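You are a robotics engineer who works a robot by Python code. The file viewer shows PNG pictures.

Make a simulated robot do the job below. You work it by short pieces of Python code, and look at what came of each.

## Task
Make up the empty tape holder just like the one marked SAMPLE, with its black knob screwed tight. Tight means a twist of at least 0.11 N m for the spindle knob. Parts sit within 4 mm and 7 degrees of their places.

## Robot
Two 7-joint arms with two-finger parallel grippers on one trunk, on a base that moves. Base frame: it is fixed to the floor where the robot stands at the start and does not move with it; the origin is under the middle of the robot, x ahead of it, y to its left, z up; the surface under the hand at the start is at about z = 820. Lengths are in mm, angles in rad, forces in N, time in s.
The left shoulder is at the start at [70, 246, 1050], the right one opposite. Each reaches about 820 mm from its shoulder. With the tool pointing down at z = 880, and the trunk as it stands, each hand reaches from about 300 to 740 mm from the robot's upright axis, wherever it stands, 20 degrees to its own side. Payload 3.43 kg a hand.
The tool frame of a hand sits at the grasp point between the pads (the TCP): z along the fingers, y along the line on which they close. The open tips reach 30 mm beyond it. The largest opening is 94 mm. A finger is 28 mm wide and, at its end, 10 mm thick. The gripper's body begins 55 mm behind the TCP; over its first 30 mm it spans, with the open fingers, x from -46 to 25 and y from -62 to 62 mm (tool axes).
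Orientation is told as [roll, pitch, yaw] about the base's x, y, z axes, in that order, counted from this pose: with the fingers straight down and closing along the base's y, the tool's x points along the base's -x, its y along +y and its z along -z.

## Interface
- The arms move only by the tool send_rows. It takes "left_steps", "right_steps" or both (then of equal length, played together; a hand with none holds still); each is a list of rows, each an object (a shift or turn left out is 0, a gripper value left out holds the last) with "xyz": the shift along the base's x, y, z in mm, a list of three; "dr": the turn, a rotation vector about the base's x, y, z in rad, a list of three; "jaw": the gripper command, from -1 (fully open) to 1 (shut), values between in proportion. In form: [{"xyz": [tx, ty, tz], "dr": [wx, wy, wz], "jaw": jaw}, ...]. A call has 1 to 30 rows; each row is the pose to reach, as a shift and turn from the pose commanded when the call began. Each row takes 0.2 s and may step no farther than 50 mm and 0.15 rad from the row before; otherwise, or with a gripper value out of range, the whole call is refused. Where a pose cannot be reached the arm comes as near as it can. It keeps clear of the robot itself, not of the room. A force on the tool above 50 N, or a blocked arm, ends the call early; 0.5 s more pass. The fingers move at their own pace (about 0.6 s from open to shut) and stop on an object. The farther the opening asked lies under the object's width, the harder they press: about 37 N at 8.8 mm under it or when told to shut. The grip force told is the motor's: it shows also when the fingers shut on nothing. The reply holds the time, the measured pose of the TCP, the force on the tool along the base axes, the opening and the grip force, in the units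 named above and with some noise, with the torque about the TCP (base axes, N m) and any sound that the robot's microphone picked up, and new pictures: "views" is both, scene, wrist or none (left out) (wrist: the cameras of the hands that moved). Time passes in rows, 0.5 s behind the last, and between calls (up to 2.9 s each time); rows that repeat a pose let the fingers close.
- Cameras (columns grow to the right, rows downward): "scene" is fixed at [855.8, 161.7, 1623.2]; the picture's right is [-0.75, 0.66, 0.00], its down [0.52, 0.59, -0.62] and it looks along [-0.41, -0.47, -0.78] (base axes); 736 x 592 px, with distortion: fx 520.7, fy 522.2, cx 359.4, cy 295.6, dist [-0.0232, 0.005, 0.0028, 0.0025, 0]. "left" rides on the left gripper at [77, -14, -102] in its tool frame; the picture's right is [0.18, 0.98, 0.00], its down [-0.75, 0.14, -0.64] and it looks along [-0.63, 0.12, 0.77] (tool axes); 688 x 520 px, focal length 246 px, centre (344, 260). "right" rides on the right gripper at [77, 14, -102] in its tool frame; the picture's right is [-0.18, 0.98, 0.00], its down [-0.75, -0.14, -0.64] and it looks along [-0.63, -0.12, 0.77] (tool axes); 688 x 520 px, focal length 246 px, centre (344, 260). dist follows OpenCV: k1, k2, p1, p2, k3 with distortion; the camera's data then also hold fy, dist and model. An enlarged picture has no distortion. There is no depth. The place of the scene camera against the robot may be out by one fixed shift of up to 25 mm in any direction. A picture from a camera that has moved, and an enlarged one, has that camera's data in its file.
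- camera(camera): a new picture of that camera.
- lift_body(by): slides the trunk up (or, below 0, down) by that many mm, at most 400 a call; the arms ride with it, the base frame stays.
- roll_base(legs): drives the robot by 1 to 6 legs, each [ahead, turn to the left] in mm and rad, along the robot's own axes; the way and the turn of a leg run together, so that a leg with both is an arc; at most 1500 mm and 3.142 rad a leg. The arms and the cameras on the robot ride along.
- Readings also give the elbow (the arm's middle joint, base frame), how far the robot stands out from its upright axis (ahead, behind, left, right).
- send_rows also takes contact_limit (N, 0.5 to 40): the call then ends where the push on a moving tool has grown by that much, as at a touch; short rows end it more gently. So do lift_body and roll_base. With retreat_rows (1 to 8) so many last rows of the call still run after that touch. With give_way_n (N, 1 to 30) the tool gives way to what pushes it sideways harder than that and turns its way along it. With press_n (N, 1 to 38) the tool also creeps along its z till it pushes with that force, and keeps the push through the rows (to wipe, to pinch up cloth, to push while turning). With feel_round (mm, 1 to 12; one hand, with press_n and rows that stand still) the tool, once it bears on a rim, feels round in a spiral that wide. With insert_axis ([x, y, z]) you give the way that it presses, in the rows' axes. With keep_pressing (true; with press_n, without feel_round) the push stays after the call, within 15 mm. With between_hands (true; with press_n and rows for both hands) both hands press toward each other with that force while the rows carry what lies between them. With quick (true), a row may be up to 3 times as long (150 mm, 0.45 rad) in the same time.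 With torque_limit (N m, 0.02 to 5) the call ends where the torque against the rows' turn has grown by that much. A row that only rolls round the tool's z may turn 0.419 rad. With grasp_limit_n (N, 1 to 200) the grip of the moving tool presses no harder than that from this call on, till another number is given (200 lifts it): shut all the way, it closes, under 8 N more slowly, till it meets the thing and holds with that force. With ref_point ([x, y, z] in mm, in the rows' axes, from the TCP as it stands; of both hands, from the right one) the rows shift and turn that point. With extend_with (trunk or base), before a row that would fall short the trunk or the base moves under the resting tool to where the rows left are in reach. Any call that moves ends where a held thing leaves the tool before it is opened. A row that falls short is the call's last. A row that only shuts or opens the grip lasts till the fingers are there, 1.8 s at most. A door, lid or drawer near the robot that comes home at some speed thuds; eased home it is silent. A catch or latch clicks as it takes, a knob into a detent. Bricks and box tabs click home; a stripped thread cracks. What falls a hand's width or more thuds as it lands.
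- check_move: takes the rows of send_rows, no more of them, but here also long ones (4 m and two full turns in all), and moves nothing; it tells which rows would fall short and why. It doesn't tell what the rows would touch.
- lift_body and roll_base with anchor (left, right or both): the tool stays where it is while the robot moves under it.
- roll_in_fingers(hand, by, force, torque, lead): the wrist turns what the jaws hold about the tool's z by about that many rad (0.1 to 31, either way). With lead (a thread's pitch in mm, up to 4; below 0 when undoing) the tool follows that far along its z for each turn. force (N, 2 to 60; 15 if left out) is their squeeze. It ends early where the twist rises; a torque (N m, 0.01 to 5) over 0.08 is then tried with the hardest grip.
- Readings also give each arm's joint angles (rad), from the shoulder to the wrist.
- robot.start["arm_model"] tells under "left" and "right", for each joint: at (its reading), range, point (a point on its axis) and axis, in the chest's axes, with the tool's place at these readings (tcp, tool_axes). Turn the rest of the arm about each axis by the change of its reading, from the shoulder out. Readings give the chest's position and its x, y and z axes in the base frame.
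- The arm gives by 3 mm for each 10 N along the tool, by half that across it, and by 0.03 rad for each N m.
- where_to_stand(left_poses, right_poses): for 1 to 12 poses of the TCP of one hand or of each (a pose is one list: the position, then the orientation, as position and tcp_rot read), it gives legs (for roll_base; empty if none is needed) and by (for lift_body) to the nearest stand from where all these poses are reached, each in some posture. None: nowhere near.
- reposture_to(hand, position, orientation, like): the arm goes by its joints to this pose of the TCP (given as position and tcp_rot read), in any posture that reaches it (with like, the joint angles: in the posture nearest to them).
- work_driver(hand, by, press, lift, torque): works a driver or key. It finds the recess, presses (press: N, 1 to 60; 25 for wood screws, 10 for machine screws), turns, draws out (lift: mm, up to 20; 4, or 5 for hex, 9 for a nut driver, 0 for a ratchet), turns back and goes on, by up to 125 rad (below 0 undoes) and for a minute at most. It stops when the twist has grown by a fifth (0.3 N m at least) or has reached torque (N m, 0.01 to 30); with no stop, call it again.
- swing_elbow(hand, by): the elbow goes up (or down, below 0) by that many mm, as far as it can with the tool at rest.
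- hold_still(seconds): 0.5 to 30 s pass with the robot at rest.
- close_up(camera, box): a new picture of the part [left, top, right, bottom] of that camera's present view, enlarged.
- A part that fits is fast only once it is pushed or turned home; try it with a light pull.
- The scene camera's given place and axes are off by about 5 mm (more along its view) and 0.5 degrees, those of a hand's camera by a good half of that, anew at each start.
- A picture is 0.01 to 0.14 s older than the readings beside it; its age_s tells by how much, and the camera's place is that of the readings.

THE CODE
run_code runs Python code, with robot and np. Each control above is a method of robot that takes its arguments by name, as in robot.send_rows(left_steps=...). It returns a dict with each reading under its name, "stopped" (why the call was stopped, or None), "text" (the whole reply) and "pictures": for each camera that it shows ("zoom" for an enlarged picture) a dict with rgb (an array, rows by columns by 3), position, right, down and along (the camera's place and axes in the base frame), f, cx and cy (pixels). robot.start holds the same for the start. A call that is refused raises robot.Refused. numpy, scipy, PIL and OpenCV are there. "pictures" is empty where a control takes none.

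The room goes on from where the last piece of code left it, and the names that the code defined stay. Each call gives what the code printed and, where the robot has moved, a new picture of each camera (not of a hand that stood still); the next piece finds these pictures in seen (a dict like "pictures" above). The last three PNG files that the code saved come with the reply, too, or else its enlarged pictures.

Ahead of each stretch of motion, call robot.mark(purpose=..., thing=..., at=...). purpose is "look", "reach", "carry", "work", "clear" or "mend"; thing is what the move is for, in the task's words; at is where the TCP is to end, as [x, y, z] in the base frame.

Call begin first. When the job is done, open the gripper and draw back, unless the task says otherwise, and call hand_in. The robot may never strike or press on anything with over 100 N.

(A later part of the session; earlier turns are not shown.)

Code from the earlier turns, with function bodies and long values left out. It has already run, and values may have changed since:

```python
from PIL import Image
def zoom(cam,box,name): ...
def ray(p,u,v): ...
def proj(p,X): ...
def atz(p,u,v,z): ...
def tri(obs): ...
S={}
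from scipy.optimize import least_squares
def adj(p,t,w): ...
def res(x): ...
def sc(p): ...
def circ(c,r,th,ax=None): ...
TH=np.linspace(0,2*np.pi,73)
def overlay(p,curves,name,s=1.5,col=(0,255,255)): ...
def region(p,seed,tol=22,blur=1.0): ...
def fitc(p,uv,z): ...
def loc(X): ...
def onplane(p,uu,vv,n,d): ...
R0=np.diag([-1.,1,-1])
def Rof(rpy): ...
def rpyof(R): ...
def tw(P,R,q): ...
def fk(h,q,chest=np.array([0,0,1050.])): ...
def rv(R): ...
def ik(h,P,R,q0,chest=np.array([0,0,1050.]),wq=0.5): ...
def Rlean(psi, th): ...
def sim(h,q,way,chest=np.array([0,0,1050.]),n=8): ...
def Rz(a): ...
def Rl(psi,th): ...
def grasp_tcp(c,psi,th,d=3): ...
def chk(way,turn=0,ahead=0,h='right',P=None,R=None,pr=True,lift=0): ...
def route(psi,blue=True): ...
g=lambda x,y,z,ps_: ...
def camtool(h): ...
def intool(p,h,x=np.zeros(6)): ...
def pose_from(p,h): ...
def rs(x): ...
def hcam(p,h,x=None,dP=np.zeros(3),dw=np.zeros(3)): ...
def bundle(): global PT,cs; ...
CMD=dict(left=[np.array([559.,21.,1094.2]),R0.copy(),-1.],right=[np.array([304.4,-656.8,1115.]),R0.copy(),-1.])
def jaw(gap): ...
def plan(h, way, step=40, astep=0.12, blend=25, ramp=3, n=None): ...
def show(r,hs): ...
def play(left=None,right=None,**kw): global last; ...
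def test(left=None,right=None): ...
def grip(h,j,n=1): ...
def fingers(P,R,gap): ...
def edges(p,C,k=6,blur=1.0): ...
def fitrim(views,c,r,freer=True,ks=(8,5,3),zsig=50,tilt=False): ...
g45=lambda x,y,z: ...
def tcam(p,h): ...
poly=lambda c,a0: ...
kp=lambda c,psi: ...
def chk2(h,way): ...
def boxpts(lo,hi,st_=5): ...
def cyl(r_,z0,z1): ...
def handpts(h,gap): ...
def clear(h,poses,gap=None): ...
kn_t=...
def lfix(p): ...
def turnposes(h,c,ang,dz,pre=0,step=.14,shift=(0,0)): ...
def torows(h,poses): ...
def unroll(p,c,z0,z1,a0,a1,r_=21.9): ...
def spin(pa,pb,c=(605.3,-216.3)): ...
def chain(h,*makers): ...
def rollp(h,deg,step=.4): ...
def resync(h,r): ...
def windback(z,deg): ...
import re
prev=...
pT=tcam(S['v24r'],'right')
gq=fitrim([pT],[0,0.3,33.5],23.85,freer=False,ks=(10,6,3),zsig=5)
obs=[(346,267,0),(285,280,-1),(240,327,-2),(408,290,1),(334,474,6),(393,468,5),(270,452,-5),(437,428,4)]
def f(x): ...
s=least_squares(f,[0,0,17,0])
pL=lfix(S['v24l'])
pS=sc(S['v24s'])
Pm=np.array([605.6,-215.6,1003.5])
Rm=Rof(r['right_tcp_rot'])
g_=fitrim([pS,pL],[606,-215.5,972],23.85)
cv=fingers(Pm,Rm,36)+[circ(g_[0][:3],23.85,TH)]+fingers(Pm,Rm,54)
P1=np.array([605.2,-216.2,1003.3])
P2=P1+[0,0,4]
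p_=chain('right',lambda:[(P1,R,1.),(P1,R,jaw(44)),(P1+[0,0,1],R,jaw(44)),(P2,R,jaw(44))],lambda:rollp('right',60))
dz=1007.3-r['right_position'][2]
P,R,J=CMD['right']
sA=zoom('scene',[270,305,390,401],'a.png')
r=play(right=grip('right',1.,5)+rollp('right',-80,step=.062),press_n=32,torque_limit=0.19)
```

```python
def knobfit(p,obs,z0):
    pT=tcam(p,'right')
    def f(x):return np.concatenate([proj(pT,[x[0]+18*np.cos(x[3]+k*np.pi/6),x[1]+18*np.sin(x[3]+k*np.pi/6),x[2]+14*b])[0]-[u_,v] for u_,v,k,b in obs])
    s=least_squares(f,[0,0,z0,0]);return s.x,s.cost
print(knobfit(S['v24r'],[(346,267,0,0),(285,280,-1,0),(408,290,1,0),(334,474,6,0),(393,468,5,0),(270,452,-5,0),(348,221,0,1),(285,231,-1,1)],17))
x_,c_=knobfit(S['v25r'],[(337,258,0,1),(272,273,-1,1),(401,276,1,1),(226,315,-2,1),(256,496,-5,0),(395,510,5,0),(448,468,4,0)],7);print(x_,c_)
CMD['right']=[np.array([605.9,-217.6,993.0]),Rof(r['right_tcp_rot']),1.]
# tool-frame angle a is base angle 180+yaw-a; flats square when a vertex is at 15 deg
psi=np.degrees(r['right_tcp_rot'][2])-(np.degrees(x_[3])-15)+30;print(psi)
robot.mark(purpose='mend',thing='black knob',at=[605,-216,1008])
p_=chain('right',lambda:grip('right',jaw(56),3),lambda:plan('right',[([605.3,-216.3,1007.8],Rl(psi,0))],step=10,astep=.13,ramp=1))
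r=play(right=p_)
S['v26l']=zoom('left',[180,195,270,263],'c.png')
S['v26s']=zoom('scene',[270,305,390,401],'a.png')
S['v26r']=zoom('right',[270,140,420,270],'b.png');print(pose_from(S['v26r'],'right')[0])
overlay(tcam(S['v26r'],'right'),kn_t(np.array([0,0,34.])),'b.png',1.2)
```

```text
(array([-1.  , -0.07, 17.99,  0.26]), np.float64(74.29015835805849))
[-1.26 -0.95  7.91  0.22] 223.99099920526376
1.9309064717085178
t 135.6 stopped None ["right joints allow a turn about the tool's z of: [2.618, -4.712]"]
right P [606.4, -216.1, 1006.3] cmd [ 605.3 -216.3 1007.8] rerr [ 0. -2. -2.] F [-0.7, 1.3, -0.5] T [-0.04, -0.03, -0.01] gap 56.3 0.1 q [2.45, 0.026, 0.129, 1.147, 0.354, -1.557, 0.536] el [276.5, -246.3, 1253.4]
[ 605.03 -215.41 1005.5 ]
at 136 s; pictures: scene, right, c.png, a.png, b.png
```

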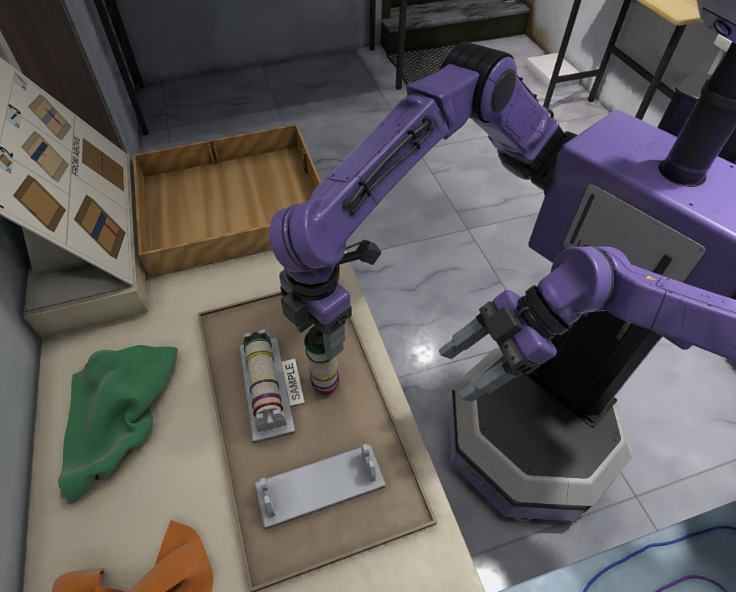

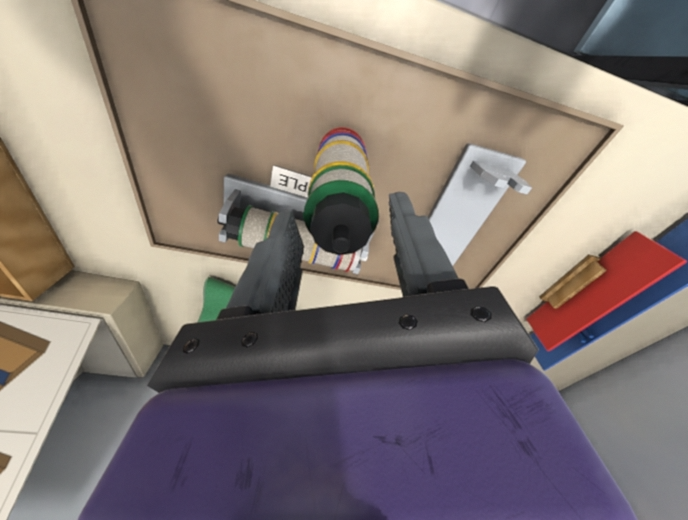

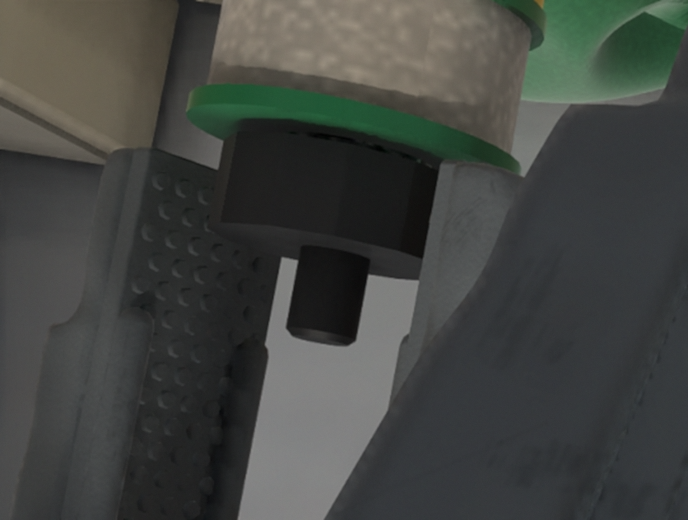

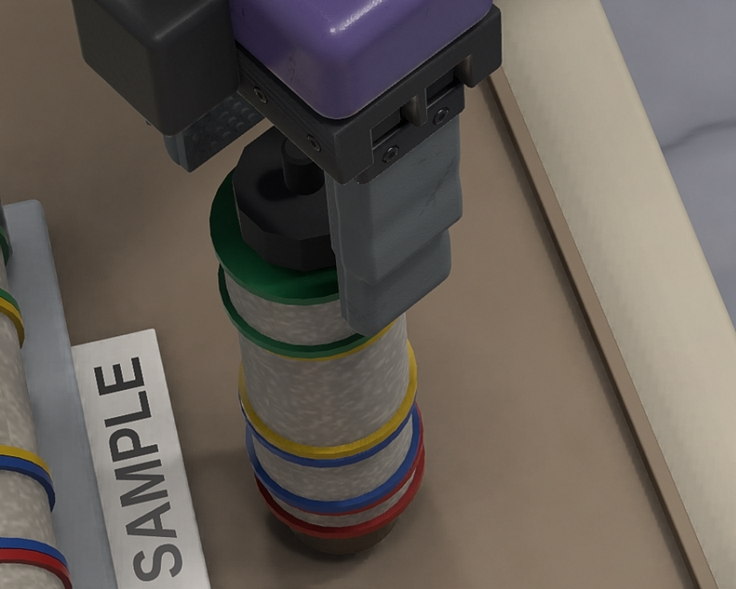

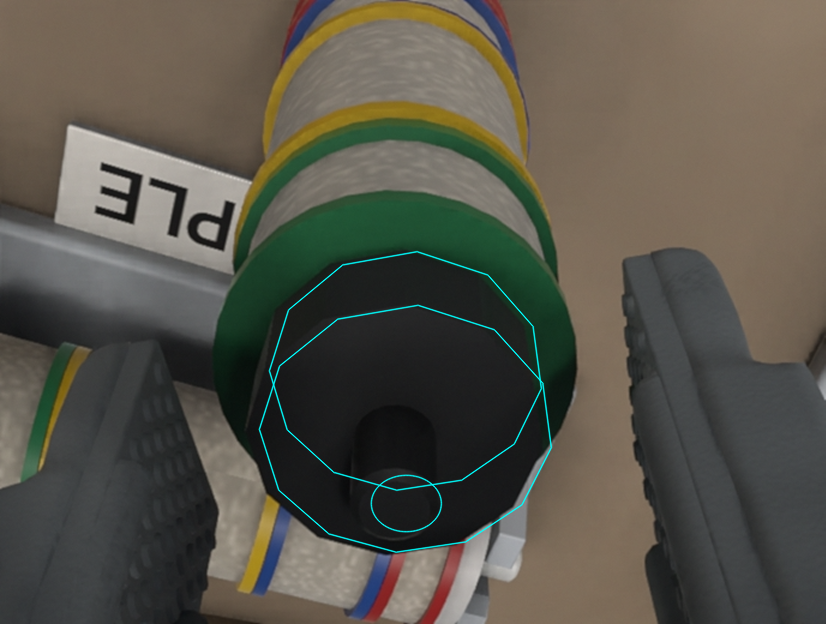

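```python
robot.mark(purpose='work',thing='black knob',at=[605,-216,1007])
P,R,J=CMD['right']
r=play(right=[(P+[-0.3,-1.0,1.0],R,1.)]*4)
sA=zoom('scene',[270,305,390,401],'a.png');S['v27r0']=zoom('right',[270,140,420,270],'b.png')
if abs(r['right_finger_gap']-34)<0.8 and r['right_grasp_force']>33:
    r=play(right=grip('right',1.,5)+rollp('right',-80,step=.062),press_n=32,torque_limit=0.19)
    print([l for l in r['text'].split('\n') if 'sound' in l or 'hear' in l],r['right_tcp_rot'])
S['v27s']=zoom('scene',[270,305,390,401],'a.png');print(spin(sA,S['v27s']))
S['v27l']=zoom('left',[180,195,270,263],'c.png')
S['v27r']=zoom('right',[270,140,420,270],'b.png')
Image.fromarray(np.hstack([S['v27r0']['rgb'][:,100:600],S['v27r']['rgb'][:,100:600]])).save('b.png')
```

```text
t 136.5 stopped None ['left_mean force: [-0.21, -0.07, 0.19]', 'right_mean force: [0.19, 0.74, 0.17]', "right joints allow a turn about the tool's z of: [2.618, -4.712]"]
right P [606.4, -217.2, 1005.7] cmd [ 605.  -217.3 1008.8] rerr [-0.  0. -1.] F [-0.1, 0.1, -0.1] T [0.14, -0.05, 0.0] gap 33.7 36.9 q [2.452, 0.028, 0.129, 1.145, 0.356, -1.564, 0.538] el [275.7, -252.1, 1254.4]
t 139.8 stopped stopped in row 10 (right hand): the torque grew by the amount asked; the commanded pose is now the measured one ["right joints allow a turn about the tool's z of: [2.443, -4.887]", 'stopped in row 10 (right hand): the torque grew by the amount asked; the commanded pose is now the measured one']
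right P [607.7, -217.1, 1006.2] cmd [ 605.  -217.3 1008.8] rerr [  -2.  -10. 1206.] F [-0.8, 0.9, 3.8] T [0.07, 0.21, -0.03] gap 33.8 36.9 q [2.459, 0.002, 0.089, 1.152, 0.396, -1.548, 0.696] el [274.4, -245.7, 1254.0]
[] [0.005, -0.008, -0.157]
turned -1.5 deg, match 0.93, dz 0.2
at 140 s; pictures: scene, right, a.png, c.png, b.png
```

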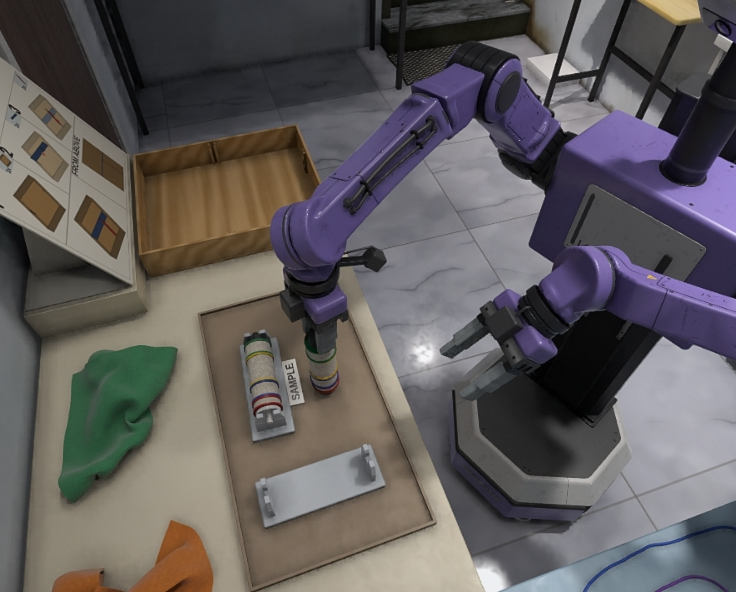

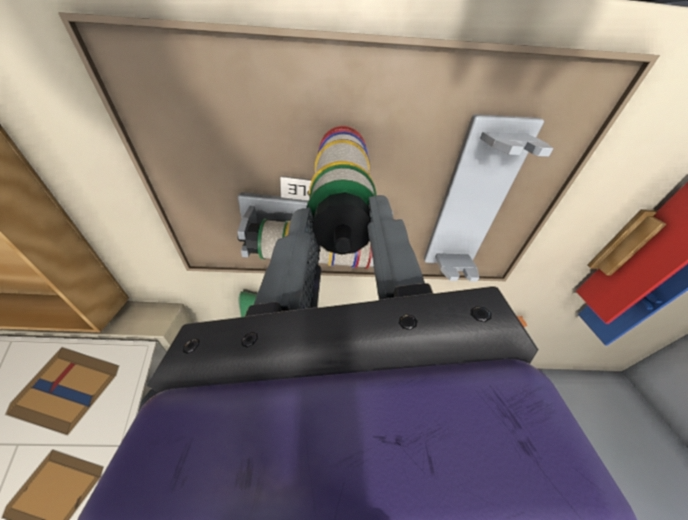

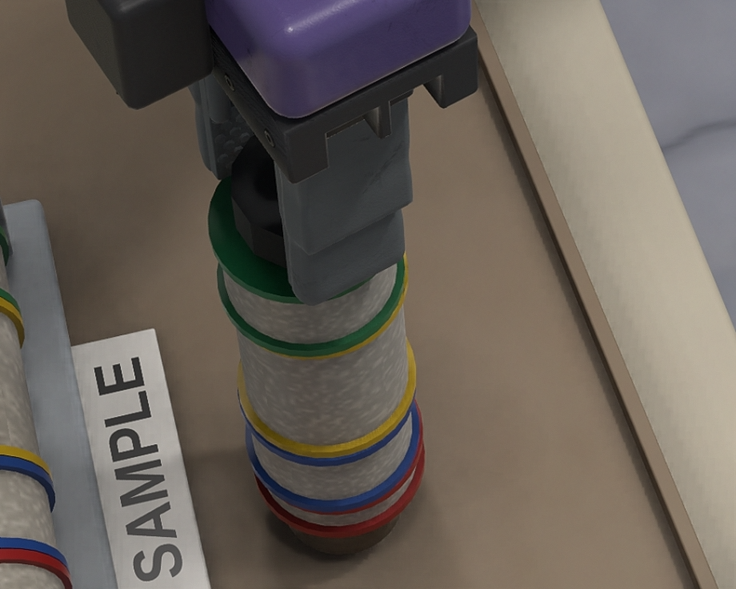

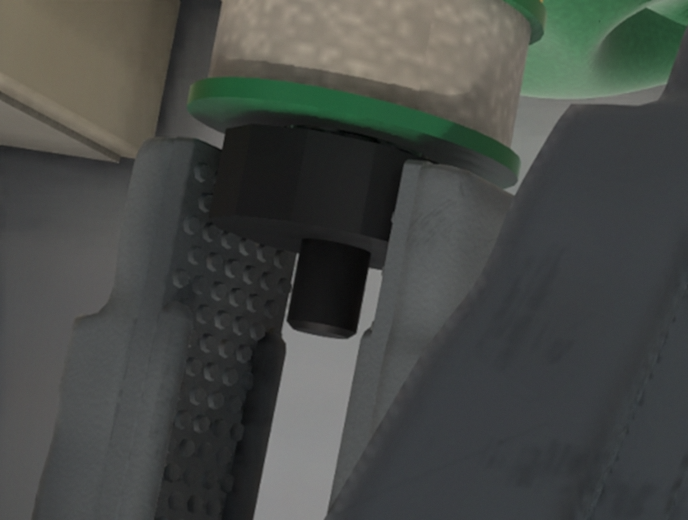

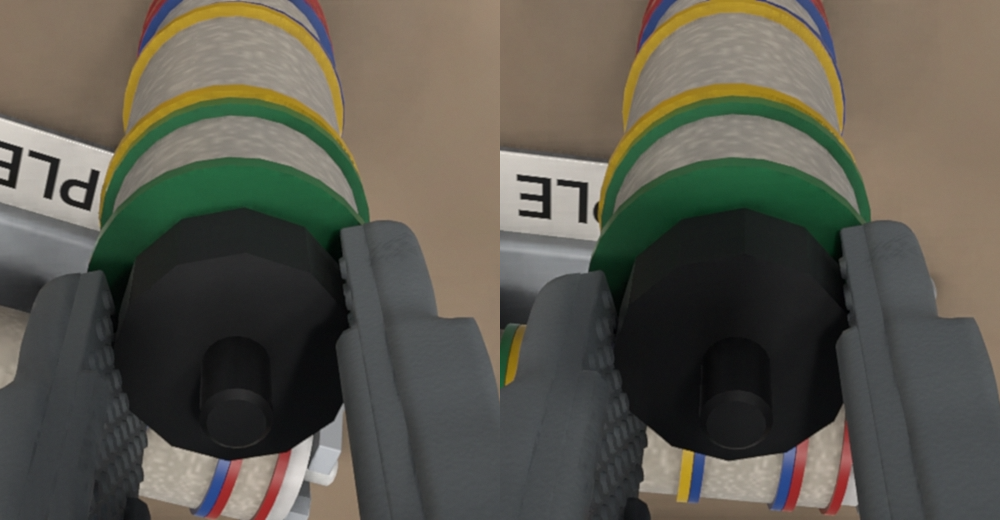

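```python
CMD['right']=[np.array([606.5,-217.1,1006.0]),Rof(r['right_tcp_rot']),1.]
pA=sc(S['hA']);pB=sc(S['hB']);zt=885.6
A=np.array([atz(pA,u_,v,zt) for u_,v in [(295,96),(334,84),(354,141),(315,153),(352,256),(392,243),(413,303),(373,317)]])
B=np.array([atz(pB,u_,v,zt) for u_,v in [(271,90),(314,76),(327,137),(285,150),(310,262),(353,249),(368,312),(325,327)]])
a=A.mean(0);b=B.mean(0);u=(b-a)/np.linalg.norm(b-a);w=np.cross([0,0,1],u);hc=(a+b)/2;psiH=np.degrees(np.arctan2(u[1],u[0]))
print(hc,psiH,np.linalg.norm(b-a))
print('plate ends',loc(np.array([atz(pA,447,290,834),atz(pB,262,350,834)])))
print('sample',tri([(sc(S['sample']),391,460),(hcam(S['Lsm'],'left'),425,405)]))
th1=78;psi1=-32;AQ=np.array([0,0,17.])
ap=lambda c,psi,th:(np.array(c,float)-Rl(psi,th)@AQ,Rl(psi,th))
f1=np.array([np.cos(np.radians(psi1)),np.sin(np.radians(psi1)),0])
Y=np.array([605.2,-216.4,917])
pg=plan('left',[(*ap(Y-85*f1+[0,0,22],psi1,th1-4),jaw(64)),ap(Y-45*f1+[0,0,4],psi1,th1),ap(Y,psi1,th1)],step=30,blend=20,ramp=4)
print(clear('left',pg).T);test(pg)
chk2('left',[q[:2] for q in pg]+[ap(Y+[0,0,35],psi1,th1),ap([570,-110,975],-15,30),ap([560,30,960],0,th1-90)])
fin=[ap([*hc[:2],z],psiH,th1-90) for z in(960,872)]
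print(robot.where_to_stand(left_poses=[[*p,*rpyof(R)] for p,R in fin])['text'])
```

```text
[720.29 -89.01 885.6 ] -22.42887820861577 156.44927479728707
plate ends [[-94.66   0.12 834.  ]
 [ 94.79   0.46 834.  ]]
sample (array([ 724.1, -204.9,  872.8]), [0.3, 0.3])
[[150.5 141.1 126.2 106.7  87.4  71.6  57.9  44.7  26.   11.3   7.4   7.4   7.4]
 [982.9 978.3 971.  955.2 930.8 906.8 883.1 861.9 845.  836.6 834.6 833.7 833.3]
 [111.9 107.4 101.8  98.   86.1  76.5  60.1  46.5  41.3  40.9  39.   37.7  35.9]]
every row is in reach
every row is in reach
legs: [[0.0, -0.244], [309.2, 0.0], [0.0, 0.244]]
by: 0.0
at 140 s; pictures: scene
```

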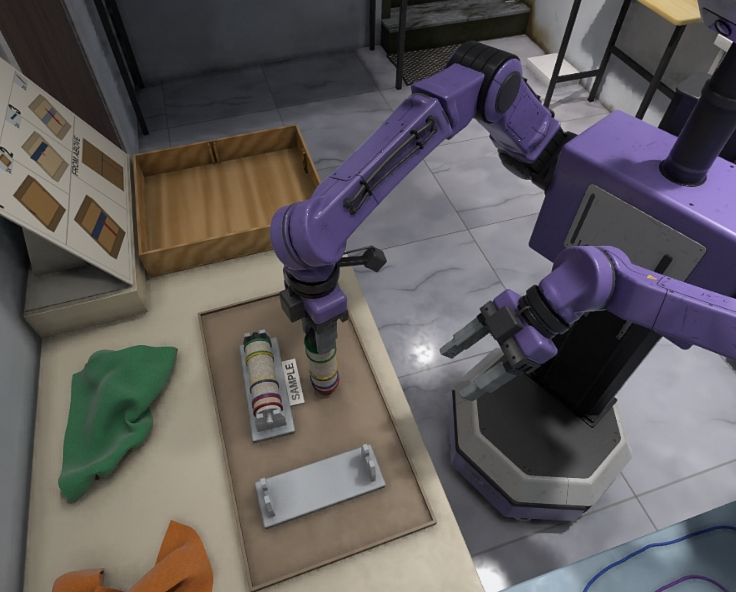

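```python
def emu(pose,ah,tn):
    o=ah*np.sinc(tn/2/np.pi)*np.array([np.cos(tn/2),np.sin(tn/2),0]);T=Rz(-tn)
    return T@(pose[0]-o),T@pose[1]
for ah,tn in((120,-.40),(140,-.40),(120,-.5),(160,-.3)):
    f_=[emu(q,ah,tn) for q in fin];wr=f_[0][0]-190*f_[0][1][:,2]
    print(ah,tn,f_[0][0],np.linalg.norm(wr-[70,246,1050]))
    chk2('left',[q[:2] for q in pg]+[ap(Y+[0,0,35],psi1,th1)]+f_+[(f_[0][0]+[-40,0,60],f_[0][1])])
```

```text
120 -0.4 [584.8  174.86 976.63] 570.015399695602
every row is in reach
140 -0.4 [565.33 170.92 976.63] 551.6207605302385
every row is in reach
120 -0.5 [563.24 238.22 976.63] 544.2709949397282
every row is in reach
160 -0.3 [560.33 103.69 976.63] 560.8000226084101
every row is in reach
at 140 s; pictures: scene
```

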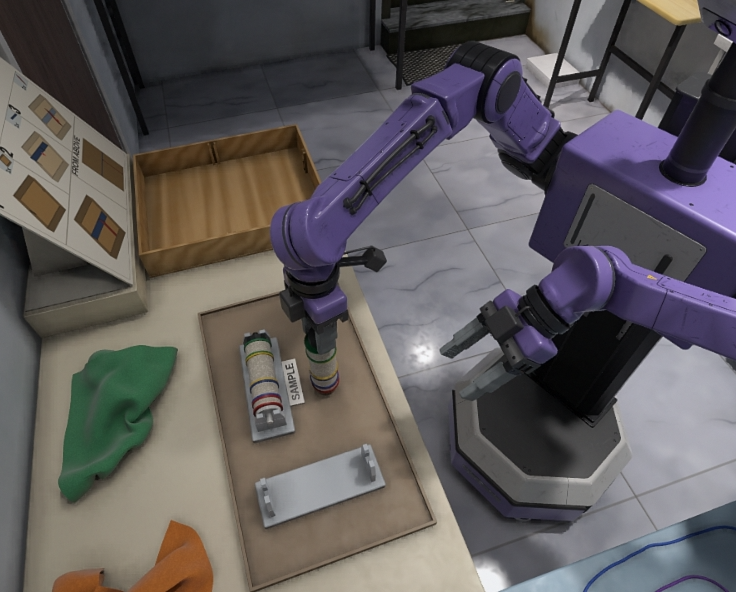

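```python
CMD['left'][0]=CMD['left'][0]+[0,0.5,1.0]
Y=np.array([605.6,-216.5,917])
pg=plan('left',[(*ap(Y-85*f1+[0,0,22],psi1,th1-4),jaw(64)),ap(Y-45*f1+[0,0,4],psi1,th1),ap(Y,psi1,th1)],step=28,blend=20,ramp=4)
robot.mark(purpose='reach',thing='spindle with its rolls',at=pg[-1][0].round().tolist())
r=play(pg)
S['v28s']=zoom('scene',[270,305,390,401],'a.png')
S['v28l']=zoom('left',[240,110,460,310],'b.png');print(pose_from(S['v28l'],'left')[0])
upL=Rl(psi1,th1).T@[0,0,1.]
def asm(q,ax):return [circ(q+(z-917)*ax,r_,TH,ax) for z,r_ in [(841.5,20),(846.7,23.85),(862.3,23.85),(890.4,23.85),(943.5,23.85),(971.5,23.85)]]
overlay(tcam(S['v28l'],'left'),asm(AQ,upL),'b.png',1.4)
```

```text
t 143.1 stopped None ["left joints allow a turn about the tool's z of: [1.222, -1.222]"]
left P [591.8, -207.7, 920.6] cmd [ 591.5  -207.69  920.53] rerr [2. 0. 0.] F [-0.5, 0.0, 0.4] T [-0.04, -0.02, 0.0] gap 63.1 0.0 q [1.733, -0.093, 1.145, 1.398, -2.712, -0.96, 2.171] el [353.7, 191.1, 1079.7]
[ 591.57 -207.55  919.62]
at 143 s; pictures: scene, left, a.png, b.png
```

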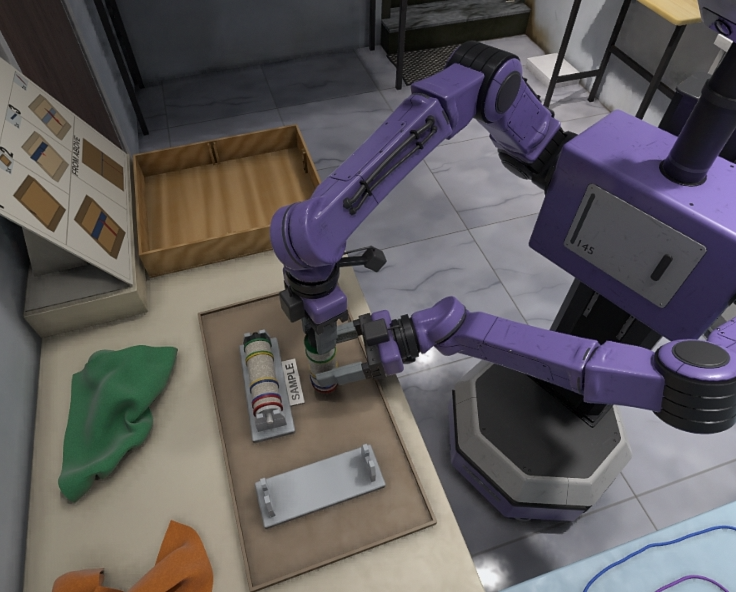

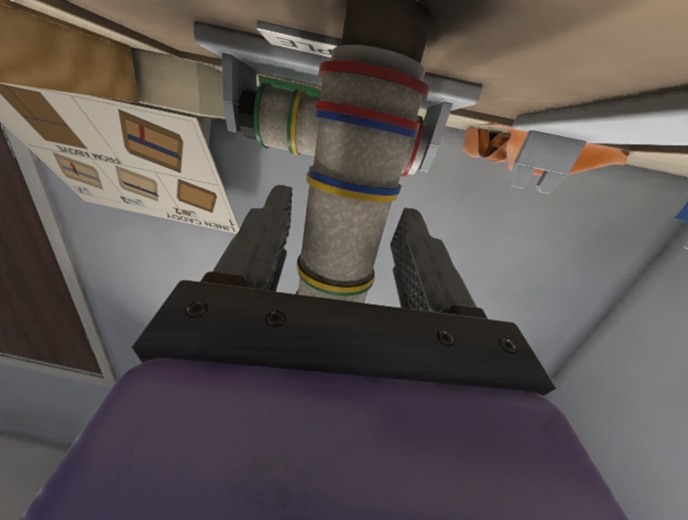

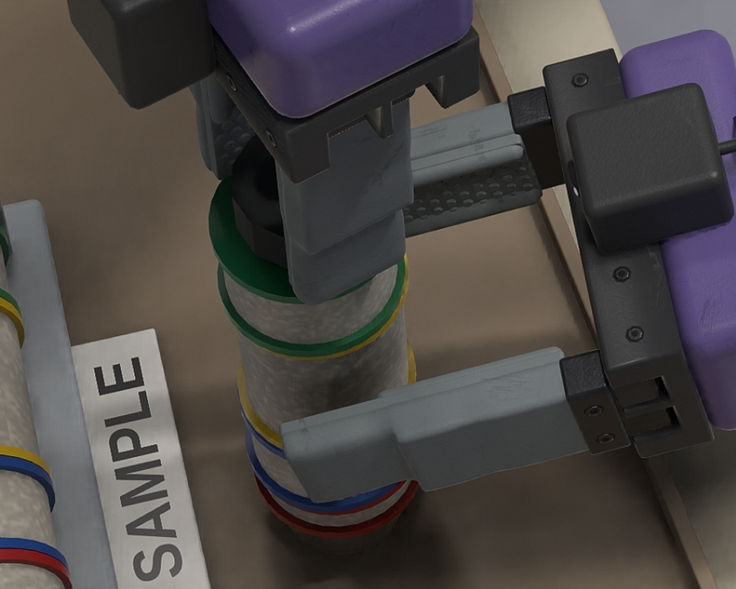

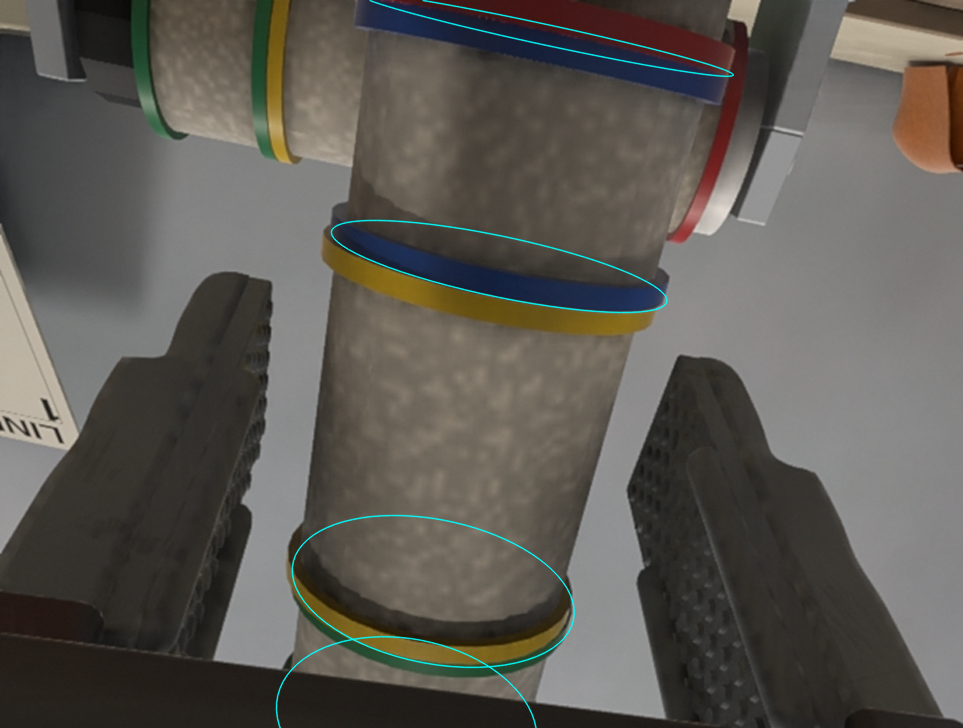

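```python
r=play(grip('left',1),grasp_limit_n=40)
if abs(r['left_finger_gap']-43)<2:
    robot.mark(purpose='work',thing='spindle with its rolls',at=CMD['left'][0].round().tolist())
    try:
        r=play(grip('left',1,6),press_n=22,insert_axis=[0,0,-1],keep_pressing=True);show(r,['right'])
    except robot.Refused as e: print('refused',e)
S['v29s']=zoom('scene',[270,305,390,401],'a.png')
S['v29l']=zoom('left',[250,10,490,310],'b.png')
```

```text
t 144.0 stopped None ['left_mean force: [-0.21, 0.23, 1.41]', 'right_mean force: [-0.82, 0.92, 3.84]', "left joints allow a turn about the tool's z of: [1.222, -1.222]"]
left P [591.4, -207.7, 920.6] cmd [ 591.5  -207.69  920.53] rerr [ 1. -2. -2.] F [0.3, 1.0, 2.4] T [0.03, -0.01, 0.02] gap 46.8 36.7 q [1.731, -0.093, 1.145, 1.4, -2.716, -0.963, 2.175] el [353.7, 191.1, 1079.7]
at 144 s; pictures: scene, left, a.png, b.png
```

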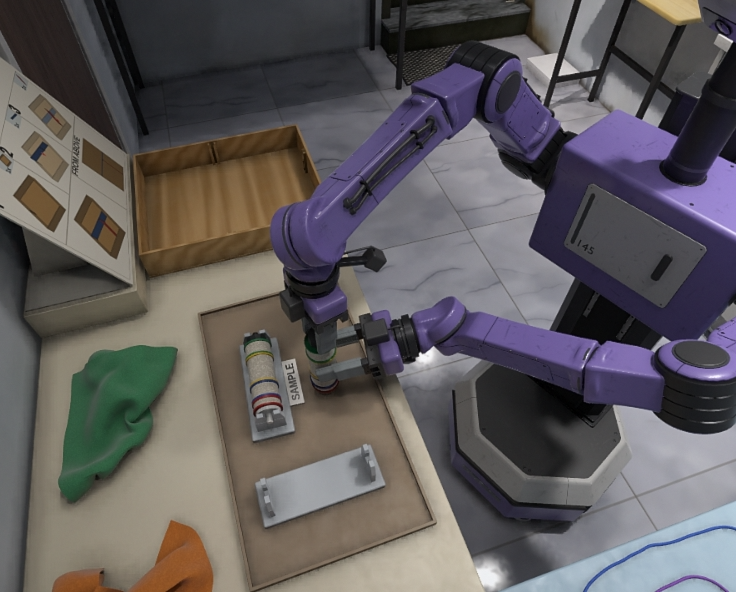

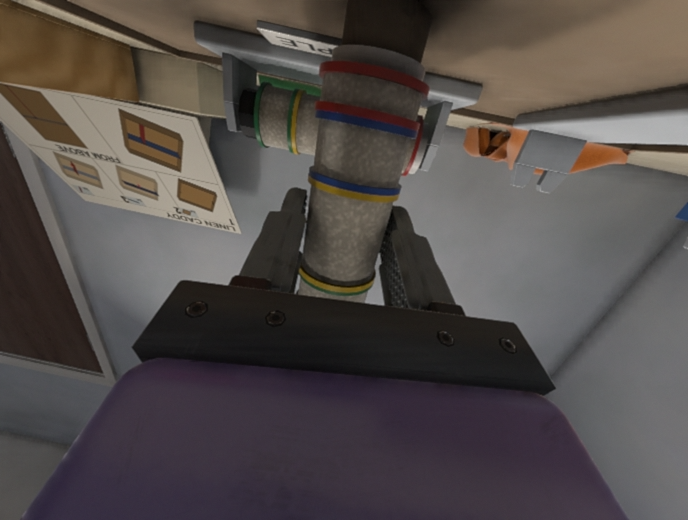

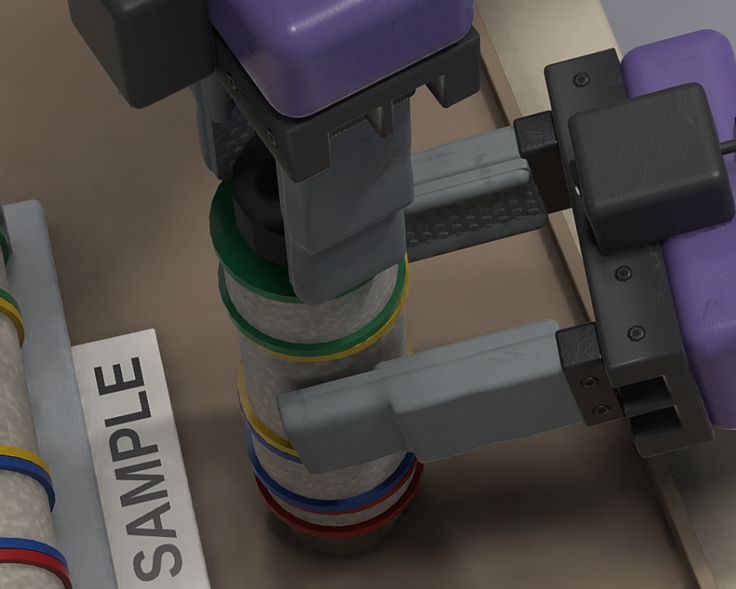

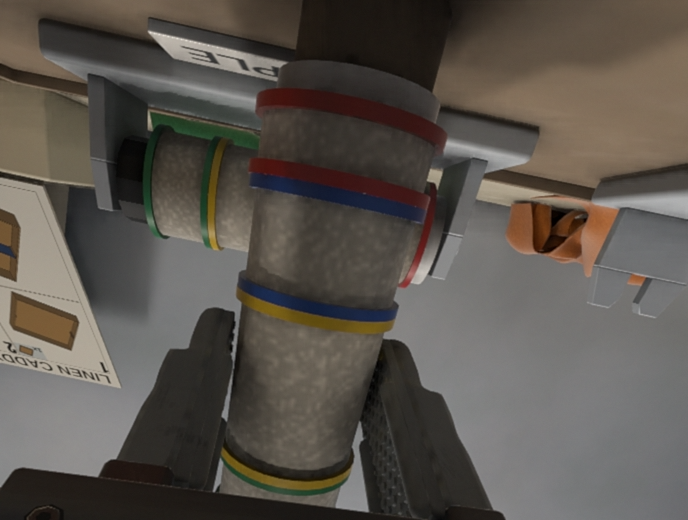

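```python
robot.mark(purpose='work',thing='black knob',at=CMD['right'][0].round().tolist())
try:
    r=play(grip('left',1,6),press_n=22,insert_axis=[0,0,-1],keep_pressing=True);show(r,['right'])
    y0=r['right_tcp_rot'][2];q0=r['right_joint angles']
    S['v30l']=zoom('left',[290,10,450,130],'b.png');S['v30s']=zoom('scene',[270,305,390,401],'a.png')
    if r['left_wrist_force'][2]>15 and not r['stopped']:
        r=play(right=rollp('right',-16,step=.02),torque_limit=0.16);show(r,['left'])
        print('turned',r['right_tcp_rot'][2]-y0)
    S['v31l']=zoom('left',[290,10,450,130],'b.png');S['v31s']=zoom('scene',[270,305,390,401],'a.png')
    Image.fromarray(np.hstack([S['v30l']['rgb'],S['v31l']['rgb']])).save('b.png')
except robot.Refused as e: print('refused',e)
```

```text
t 145.4 stopped None ['left_mean force: [-0.73, 0.98, 17.16]', 'left_still pressing with: 22', 'right_mean force: [0.83, 0.18, 1.69]', "left joints allow a turn about the tool's z of: [1.222, -1.222]"]
left P [589.4, -207.5, 920.9] cmd [ 591.5  -207.69  920.53] rerr [ -4. -15.   0.] F [-1.8, 1.9, 22.3] T [-0.06, -0.03, -0.02] gap 46.8 37.2 q [1.719, -0.094, 1.145, 1.393, -2.74, -0.972, 2.189] el [352.8, 192.9, 1082.8]
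t 145.4 stopped None ['left_mean force: [-0.73, 0.98, 17.16]', 'left_still pressing with: 22', 'right_mean force: [0.83, 0.18, 1.69]', "left joints allow a turn about the tool's z of: [1.222, -1.222]"]
right P [604.5, -218.0, 1006.4] cmd [ 606.5 -217.1 1006. ] rerr [ -4. -11.  -0.] F [2.3, -0.4, 2.0] T [-0.01, -0.1, 0.0] gap 33.8 36.8 q [2.459, 0.0, 0.087, 1.162, 0.387, -1.527, 0.686] el [273.9, -243.0, 1255.6]
t 146.4 stopped stopped in row 3 (right hand): the torque grew by the amount asked; the commanded pose is now the measured one ['left_still pressing with: 22', "right joints allow a turn about the tool's z of: [2.443, -4.887]", 'stopped in row 3 (right hand): the torque grew by the amount asked; the commanded pose is now the measured one']
right P [604.6, -217.9, 1006.4] cmd [ 606.5 -217.1 1006. ] rerr [ -7.  -9. 268.] F [0.2, -0.9, 0.7] T [-0.06, 0.03, -0.19] gap 33.8 37.2 q [2.459, -0.002, 0.086, 1.162, 0.391, -1.527, 0.698] el [276.1, -242.9, 1256.9]
t 146.4 stopped stopped in row 3 (right hand): the torque grew by the amount asked; the commanded pose is now the measured one ['left_still pressing with: 22', "right joints allow a turn about the tool's z of: [2.443, -4.887]", 'stopped in row 3 (right hand): the torque grew by the amount asked; the commanded pose is now the measured one']
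left P [589.5, -207.6, 920.9] cmd [ 591.5  -207.69  920.53] rerr [ -4. -16.   3.] F [-0.5, 0.7, 22.1] T [-0.08, 0.0, 0.1] gap 46.8 36.9 q [1.719, -0.094, 1.145, 1.393, -2.738, -0.976, 2.189] el [352.0, 190.6, 1078.8]
turned -0.01100000000000001
at 146 s; pictures: scene, a.png, b.png
```

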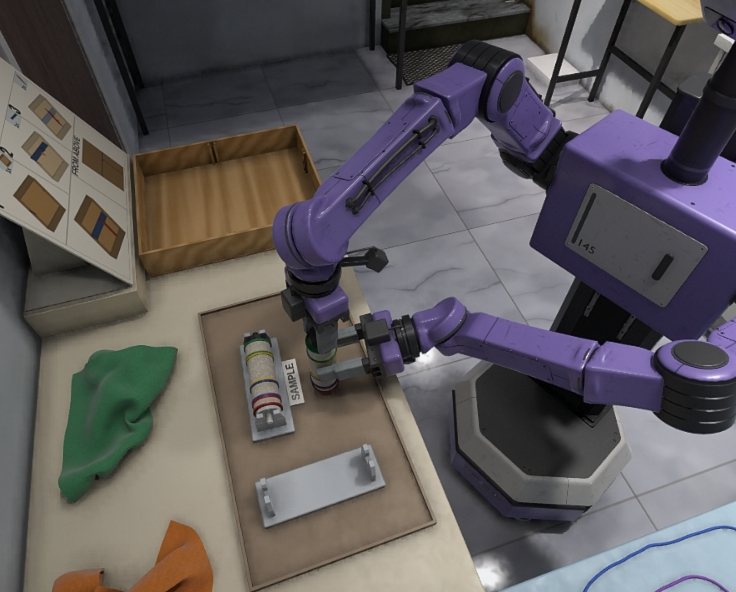

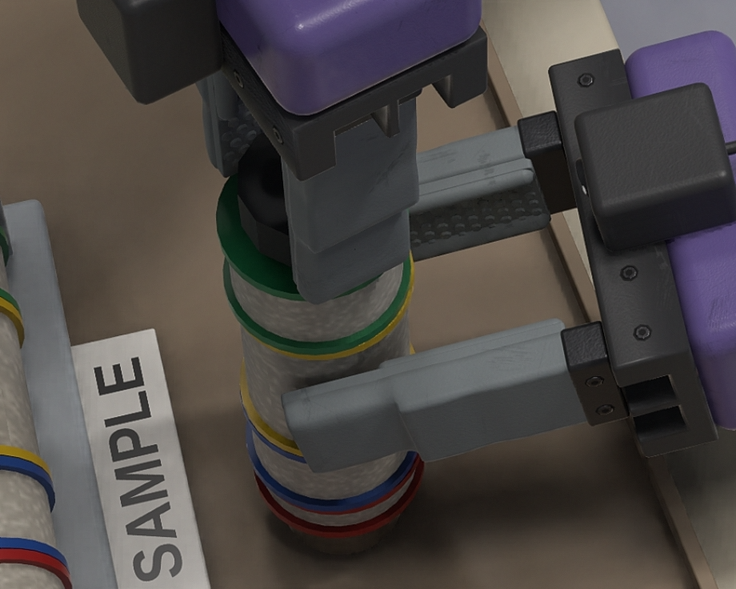

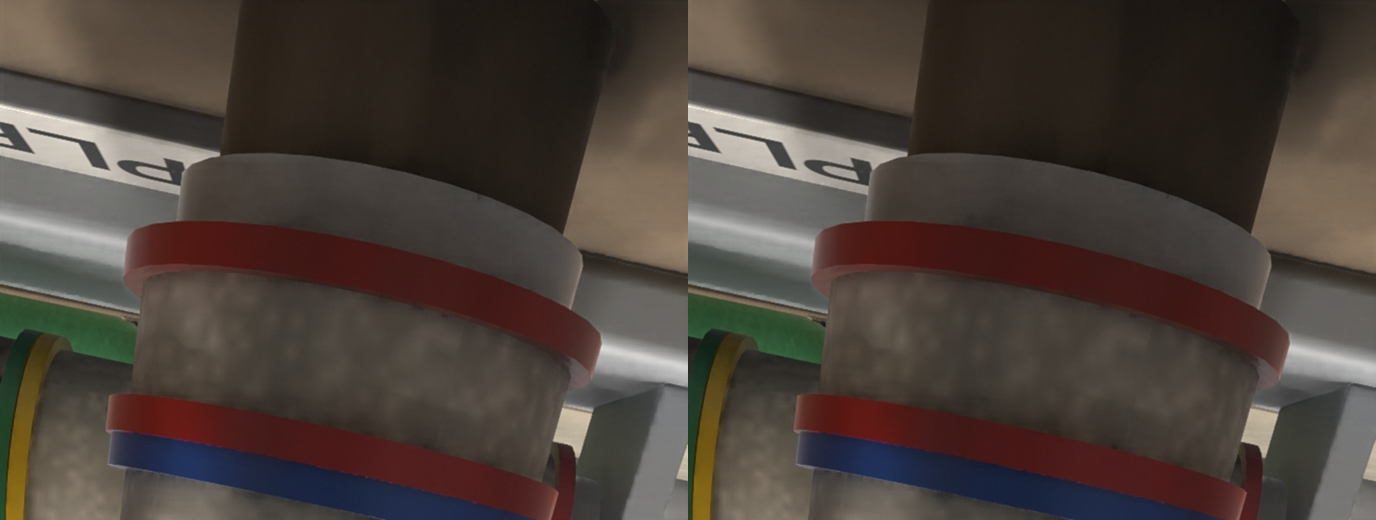

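```python
CMD['right']=[np.array([604.6,-217.9,1006.4]),Rof(r['right_tcp_rot']),1.]
robot.mark(purpose='clear',thing='black knob',at=[440,-400,1085])
r=play(right=grip('right',jaw(58)))
pr=plan('right',[([600,-220,1060],None),([440,-400,1085],R0,jaw(80))],step=36,blend=22,ramp=3)
P,R,J=CMD['left'];CMD['left'][0]=P-[0,0,3.6]
pl_=[(P-[0,0,3.6*max(0,1-(i+1)/4)],R,1.) for i in range(len(pr))]
print(np.array([q[0] for q in pr]).round()[:5])
if test(pl_,pr): r=play(pl_,pr)
S['v32s']=zoom('scene',[270,300,390,400],'a.png')
S['v32l']=zoom('left',[250,10,490,310],'b.png');print(pose_from(S['v32l'],'left')[0])
```

```text
t 147.9 stopped None ['left_mean force: [-1.0, 1.04, 22.34]', 'left_still pressing with: 22', 'right_mean force: [0.21, 0.01, 0.01]', "right joints allow a turn about the tool's z of: [2.443, -4.887]"]
right P [608.6, -219.5, 1005.4] cmd [ 604.6 -217.9 1006.4] rerr [4. 4. 1.] F [-0.3, 0.2, 0.5] T [-0.02, -0.01, -0.02] gap 57.8 0.1 q [2.443, 0.003, 0.086, 1.141, 0.394, -1.538, 0.696] el [276.2, -245.7, 1250.9]
[[ 604. -218. 1013.]
 [ 603. -219. 1030.]
 [ 597. -223. 1053.]
 [ 580. -242. 1063.]
 [ 559. -266. 1066.]]
every row is in reach
t 151.9 stopped None ["left joints allow a turn about the tool's z of: [1.222, -1.222]", "right joints allow a turn about the tool's z of: [2.269, -2.967]"]
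left P [589.9, -207.5, 921.0] cmd [ 591.5  -207.69  920.53] rerr [ -7. -14.   0.] F [-0.6, -2.1, 14.5] T [-0.1, -0.06, -0.04] gap 46.8 37.0 q [1.723, -0.091, 1.145, 1.4, -2.738, -0.97, 2.189] el [356.4, 193.2, 1079.6]
right P [444.3, -400.4, 1083.7] cmd [ 440. -400. 1085.] rerr [-1.  2.  2.] F [-0.3, 0.1, -0.5] T [0.01, 0.01, -0.02] gap 80.8 0.0 q [2.962, -0.002, -0.436, 1.669, 0.541, -1.569, 0.01] el [148.2, -257.2, 1330.7]
[ 589.51 -208.25  920.73]
at 152 s; pictures: scene, right, a.png, b.png
```

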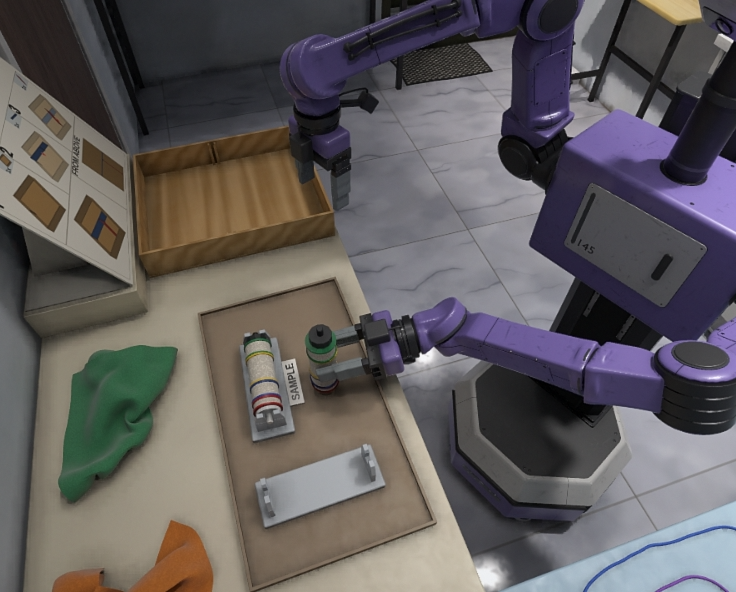

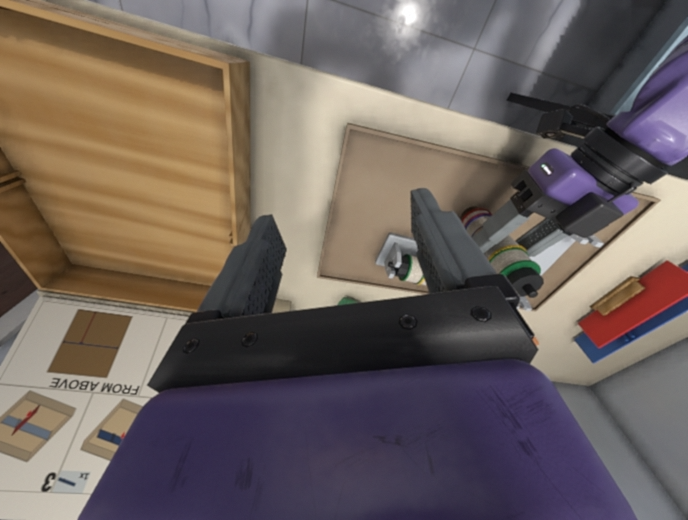

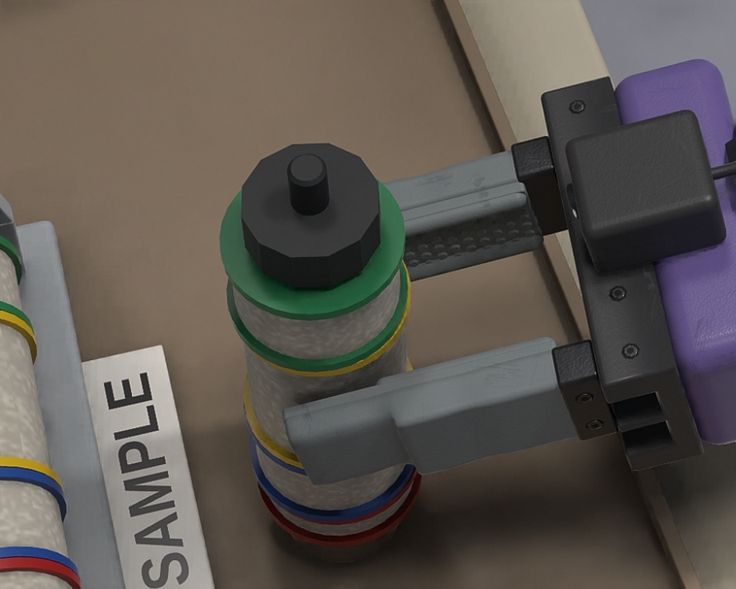

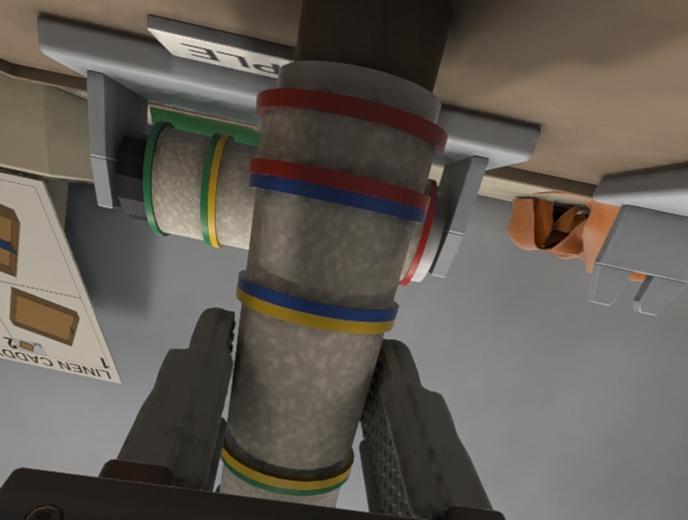

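```python
CMD['left'][0]=CMD['left'][0]-[0,0,6.6]
robot.mark(purpose='carry',thing='spindle with its rolls and knob',at=fin[1][0].round().tolist())
r=play(plan('left',[ap(Y+[0,0,30],psi1,th1)],step=5,ramp=1.5),contact_limit=25)
S['v33s']=zoom('scene',[270,295,400,400],'a.png')
S['v33l']=zoom('left',[250,0,490,300],'b.png');print(pose_from(S['v33l'],'left')[0])
```

```text
t 154.1 stopped None ["left joints allow a turn about the tool's z of: [1.222, -1.571]"]
left P [591.0, -207.7, 951.1] cmd [ 591.5  -207.69  950.53] rerr [ 1. -3. -2.] F [-0.8, 0.5, -1.4] T [0.01, 0.01, 0.0] gap 46.8 36.9 q [1.796, -0.075, 1.171, 1.426, -2.642, -0.955, 2.129] el [351.2, 199.7, 1100.9]
[ 591.33 -208.53  950.12]
at 154 s; pictures: scene, left, a.png, b.png
```

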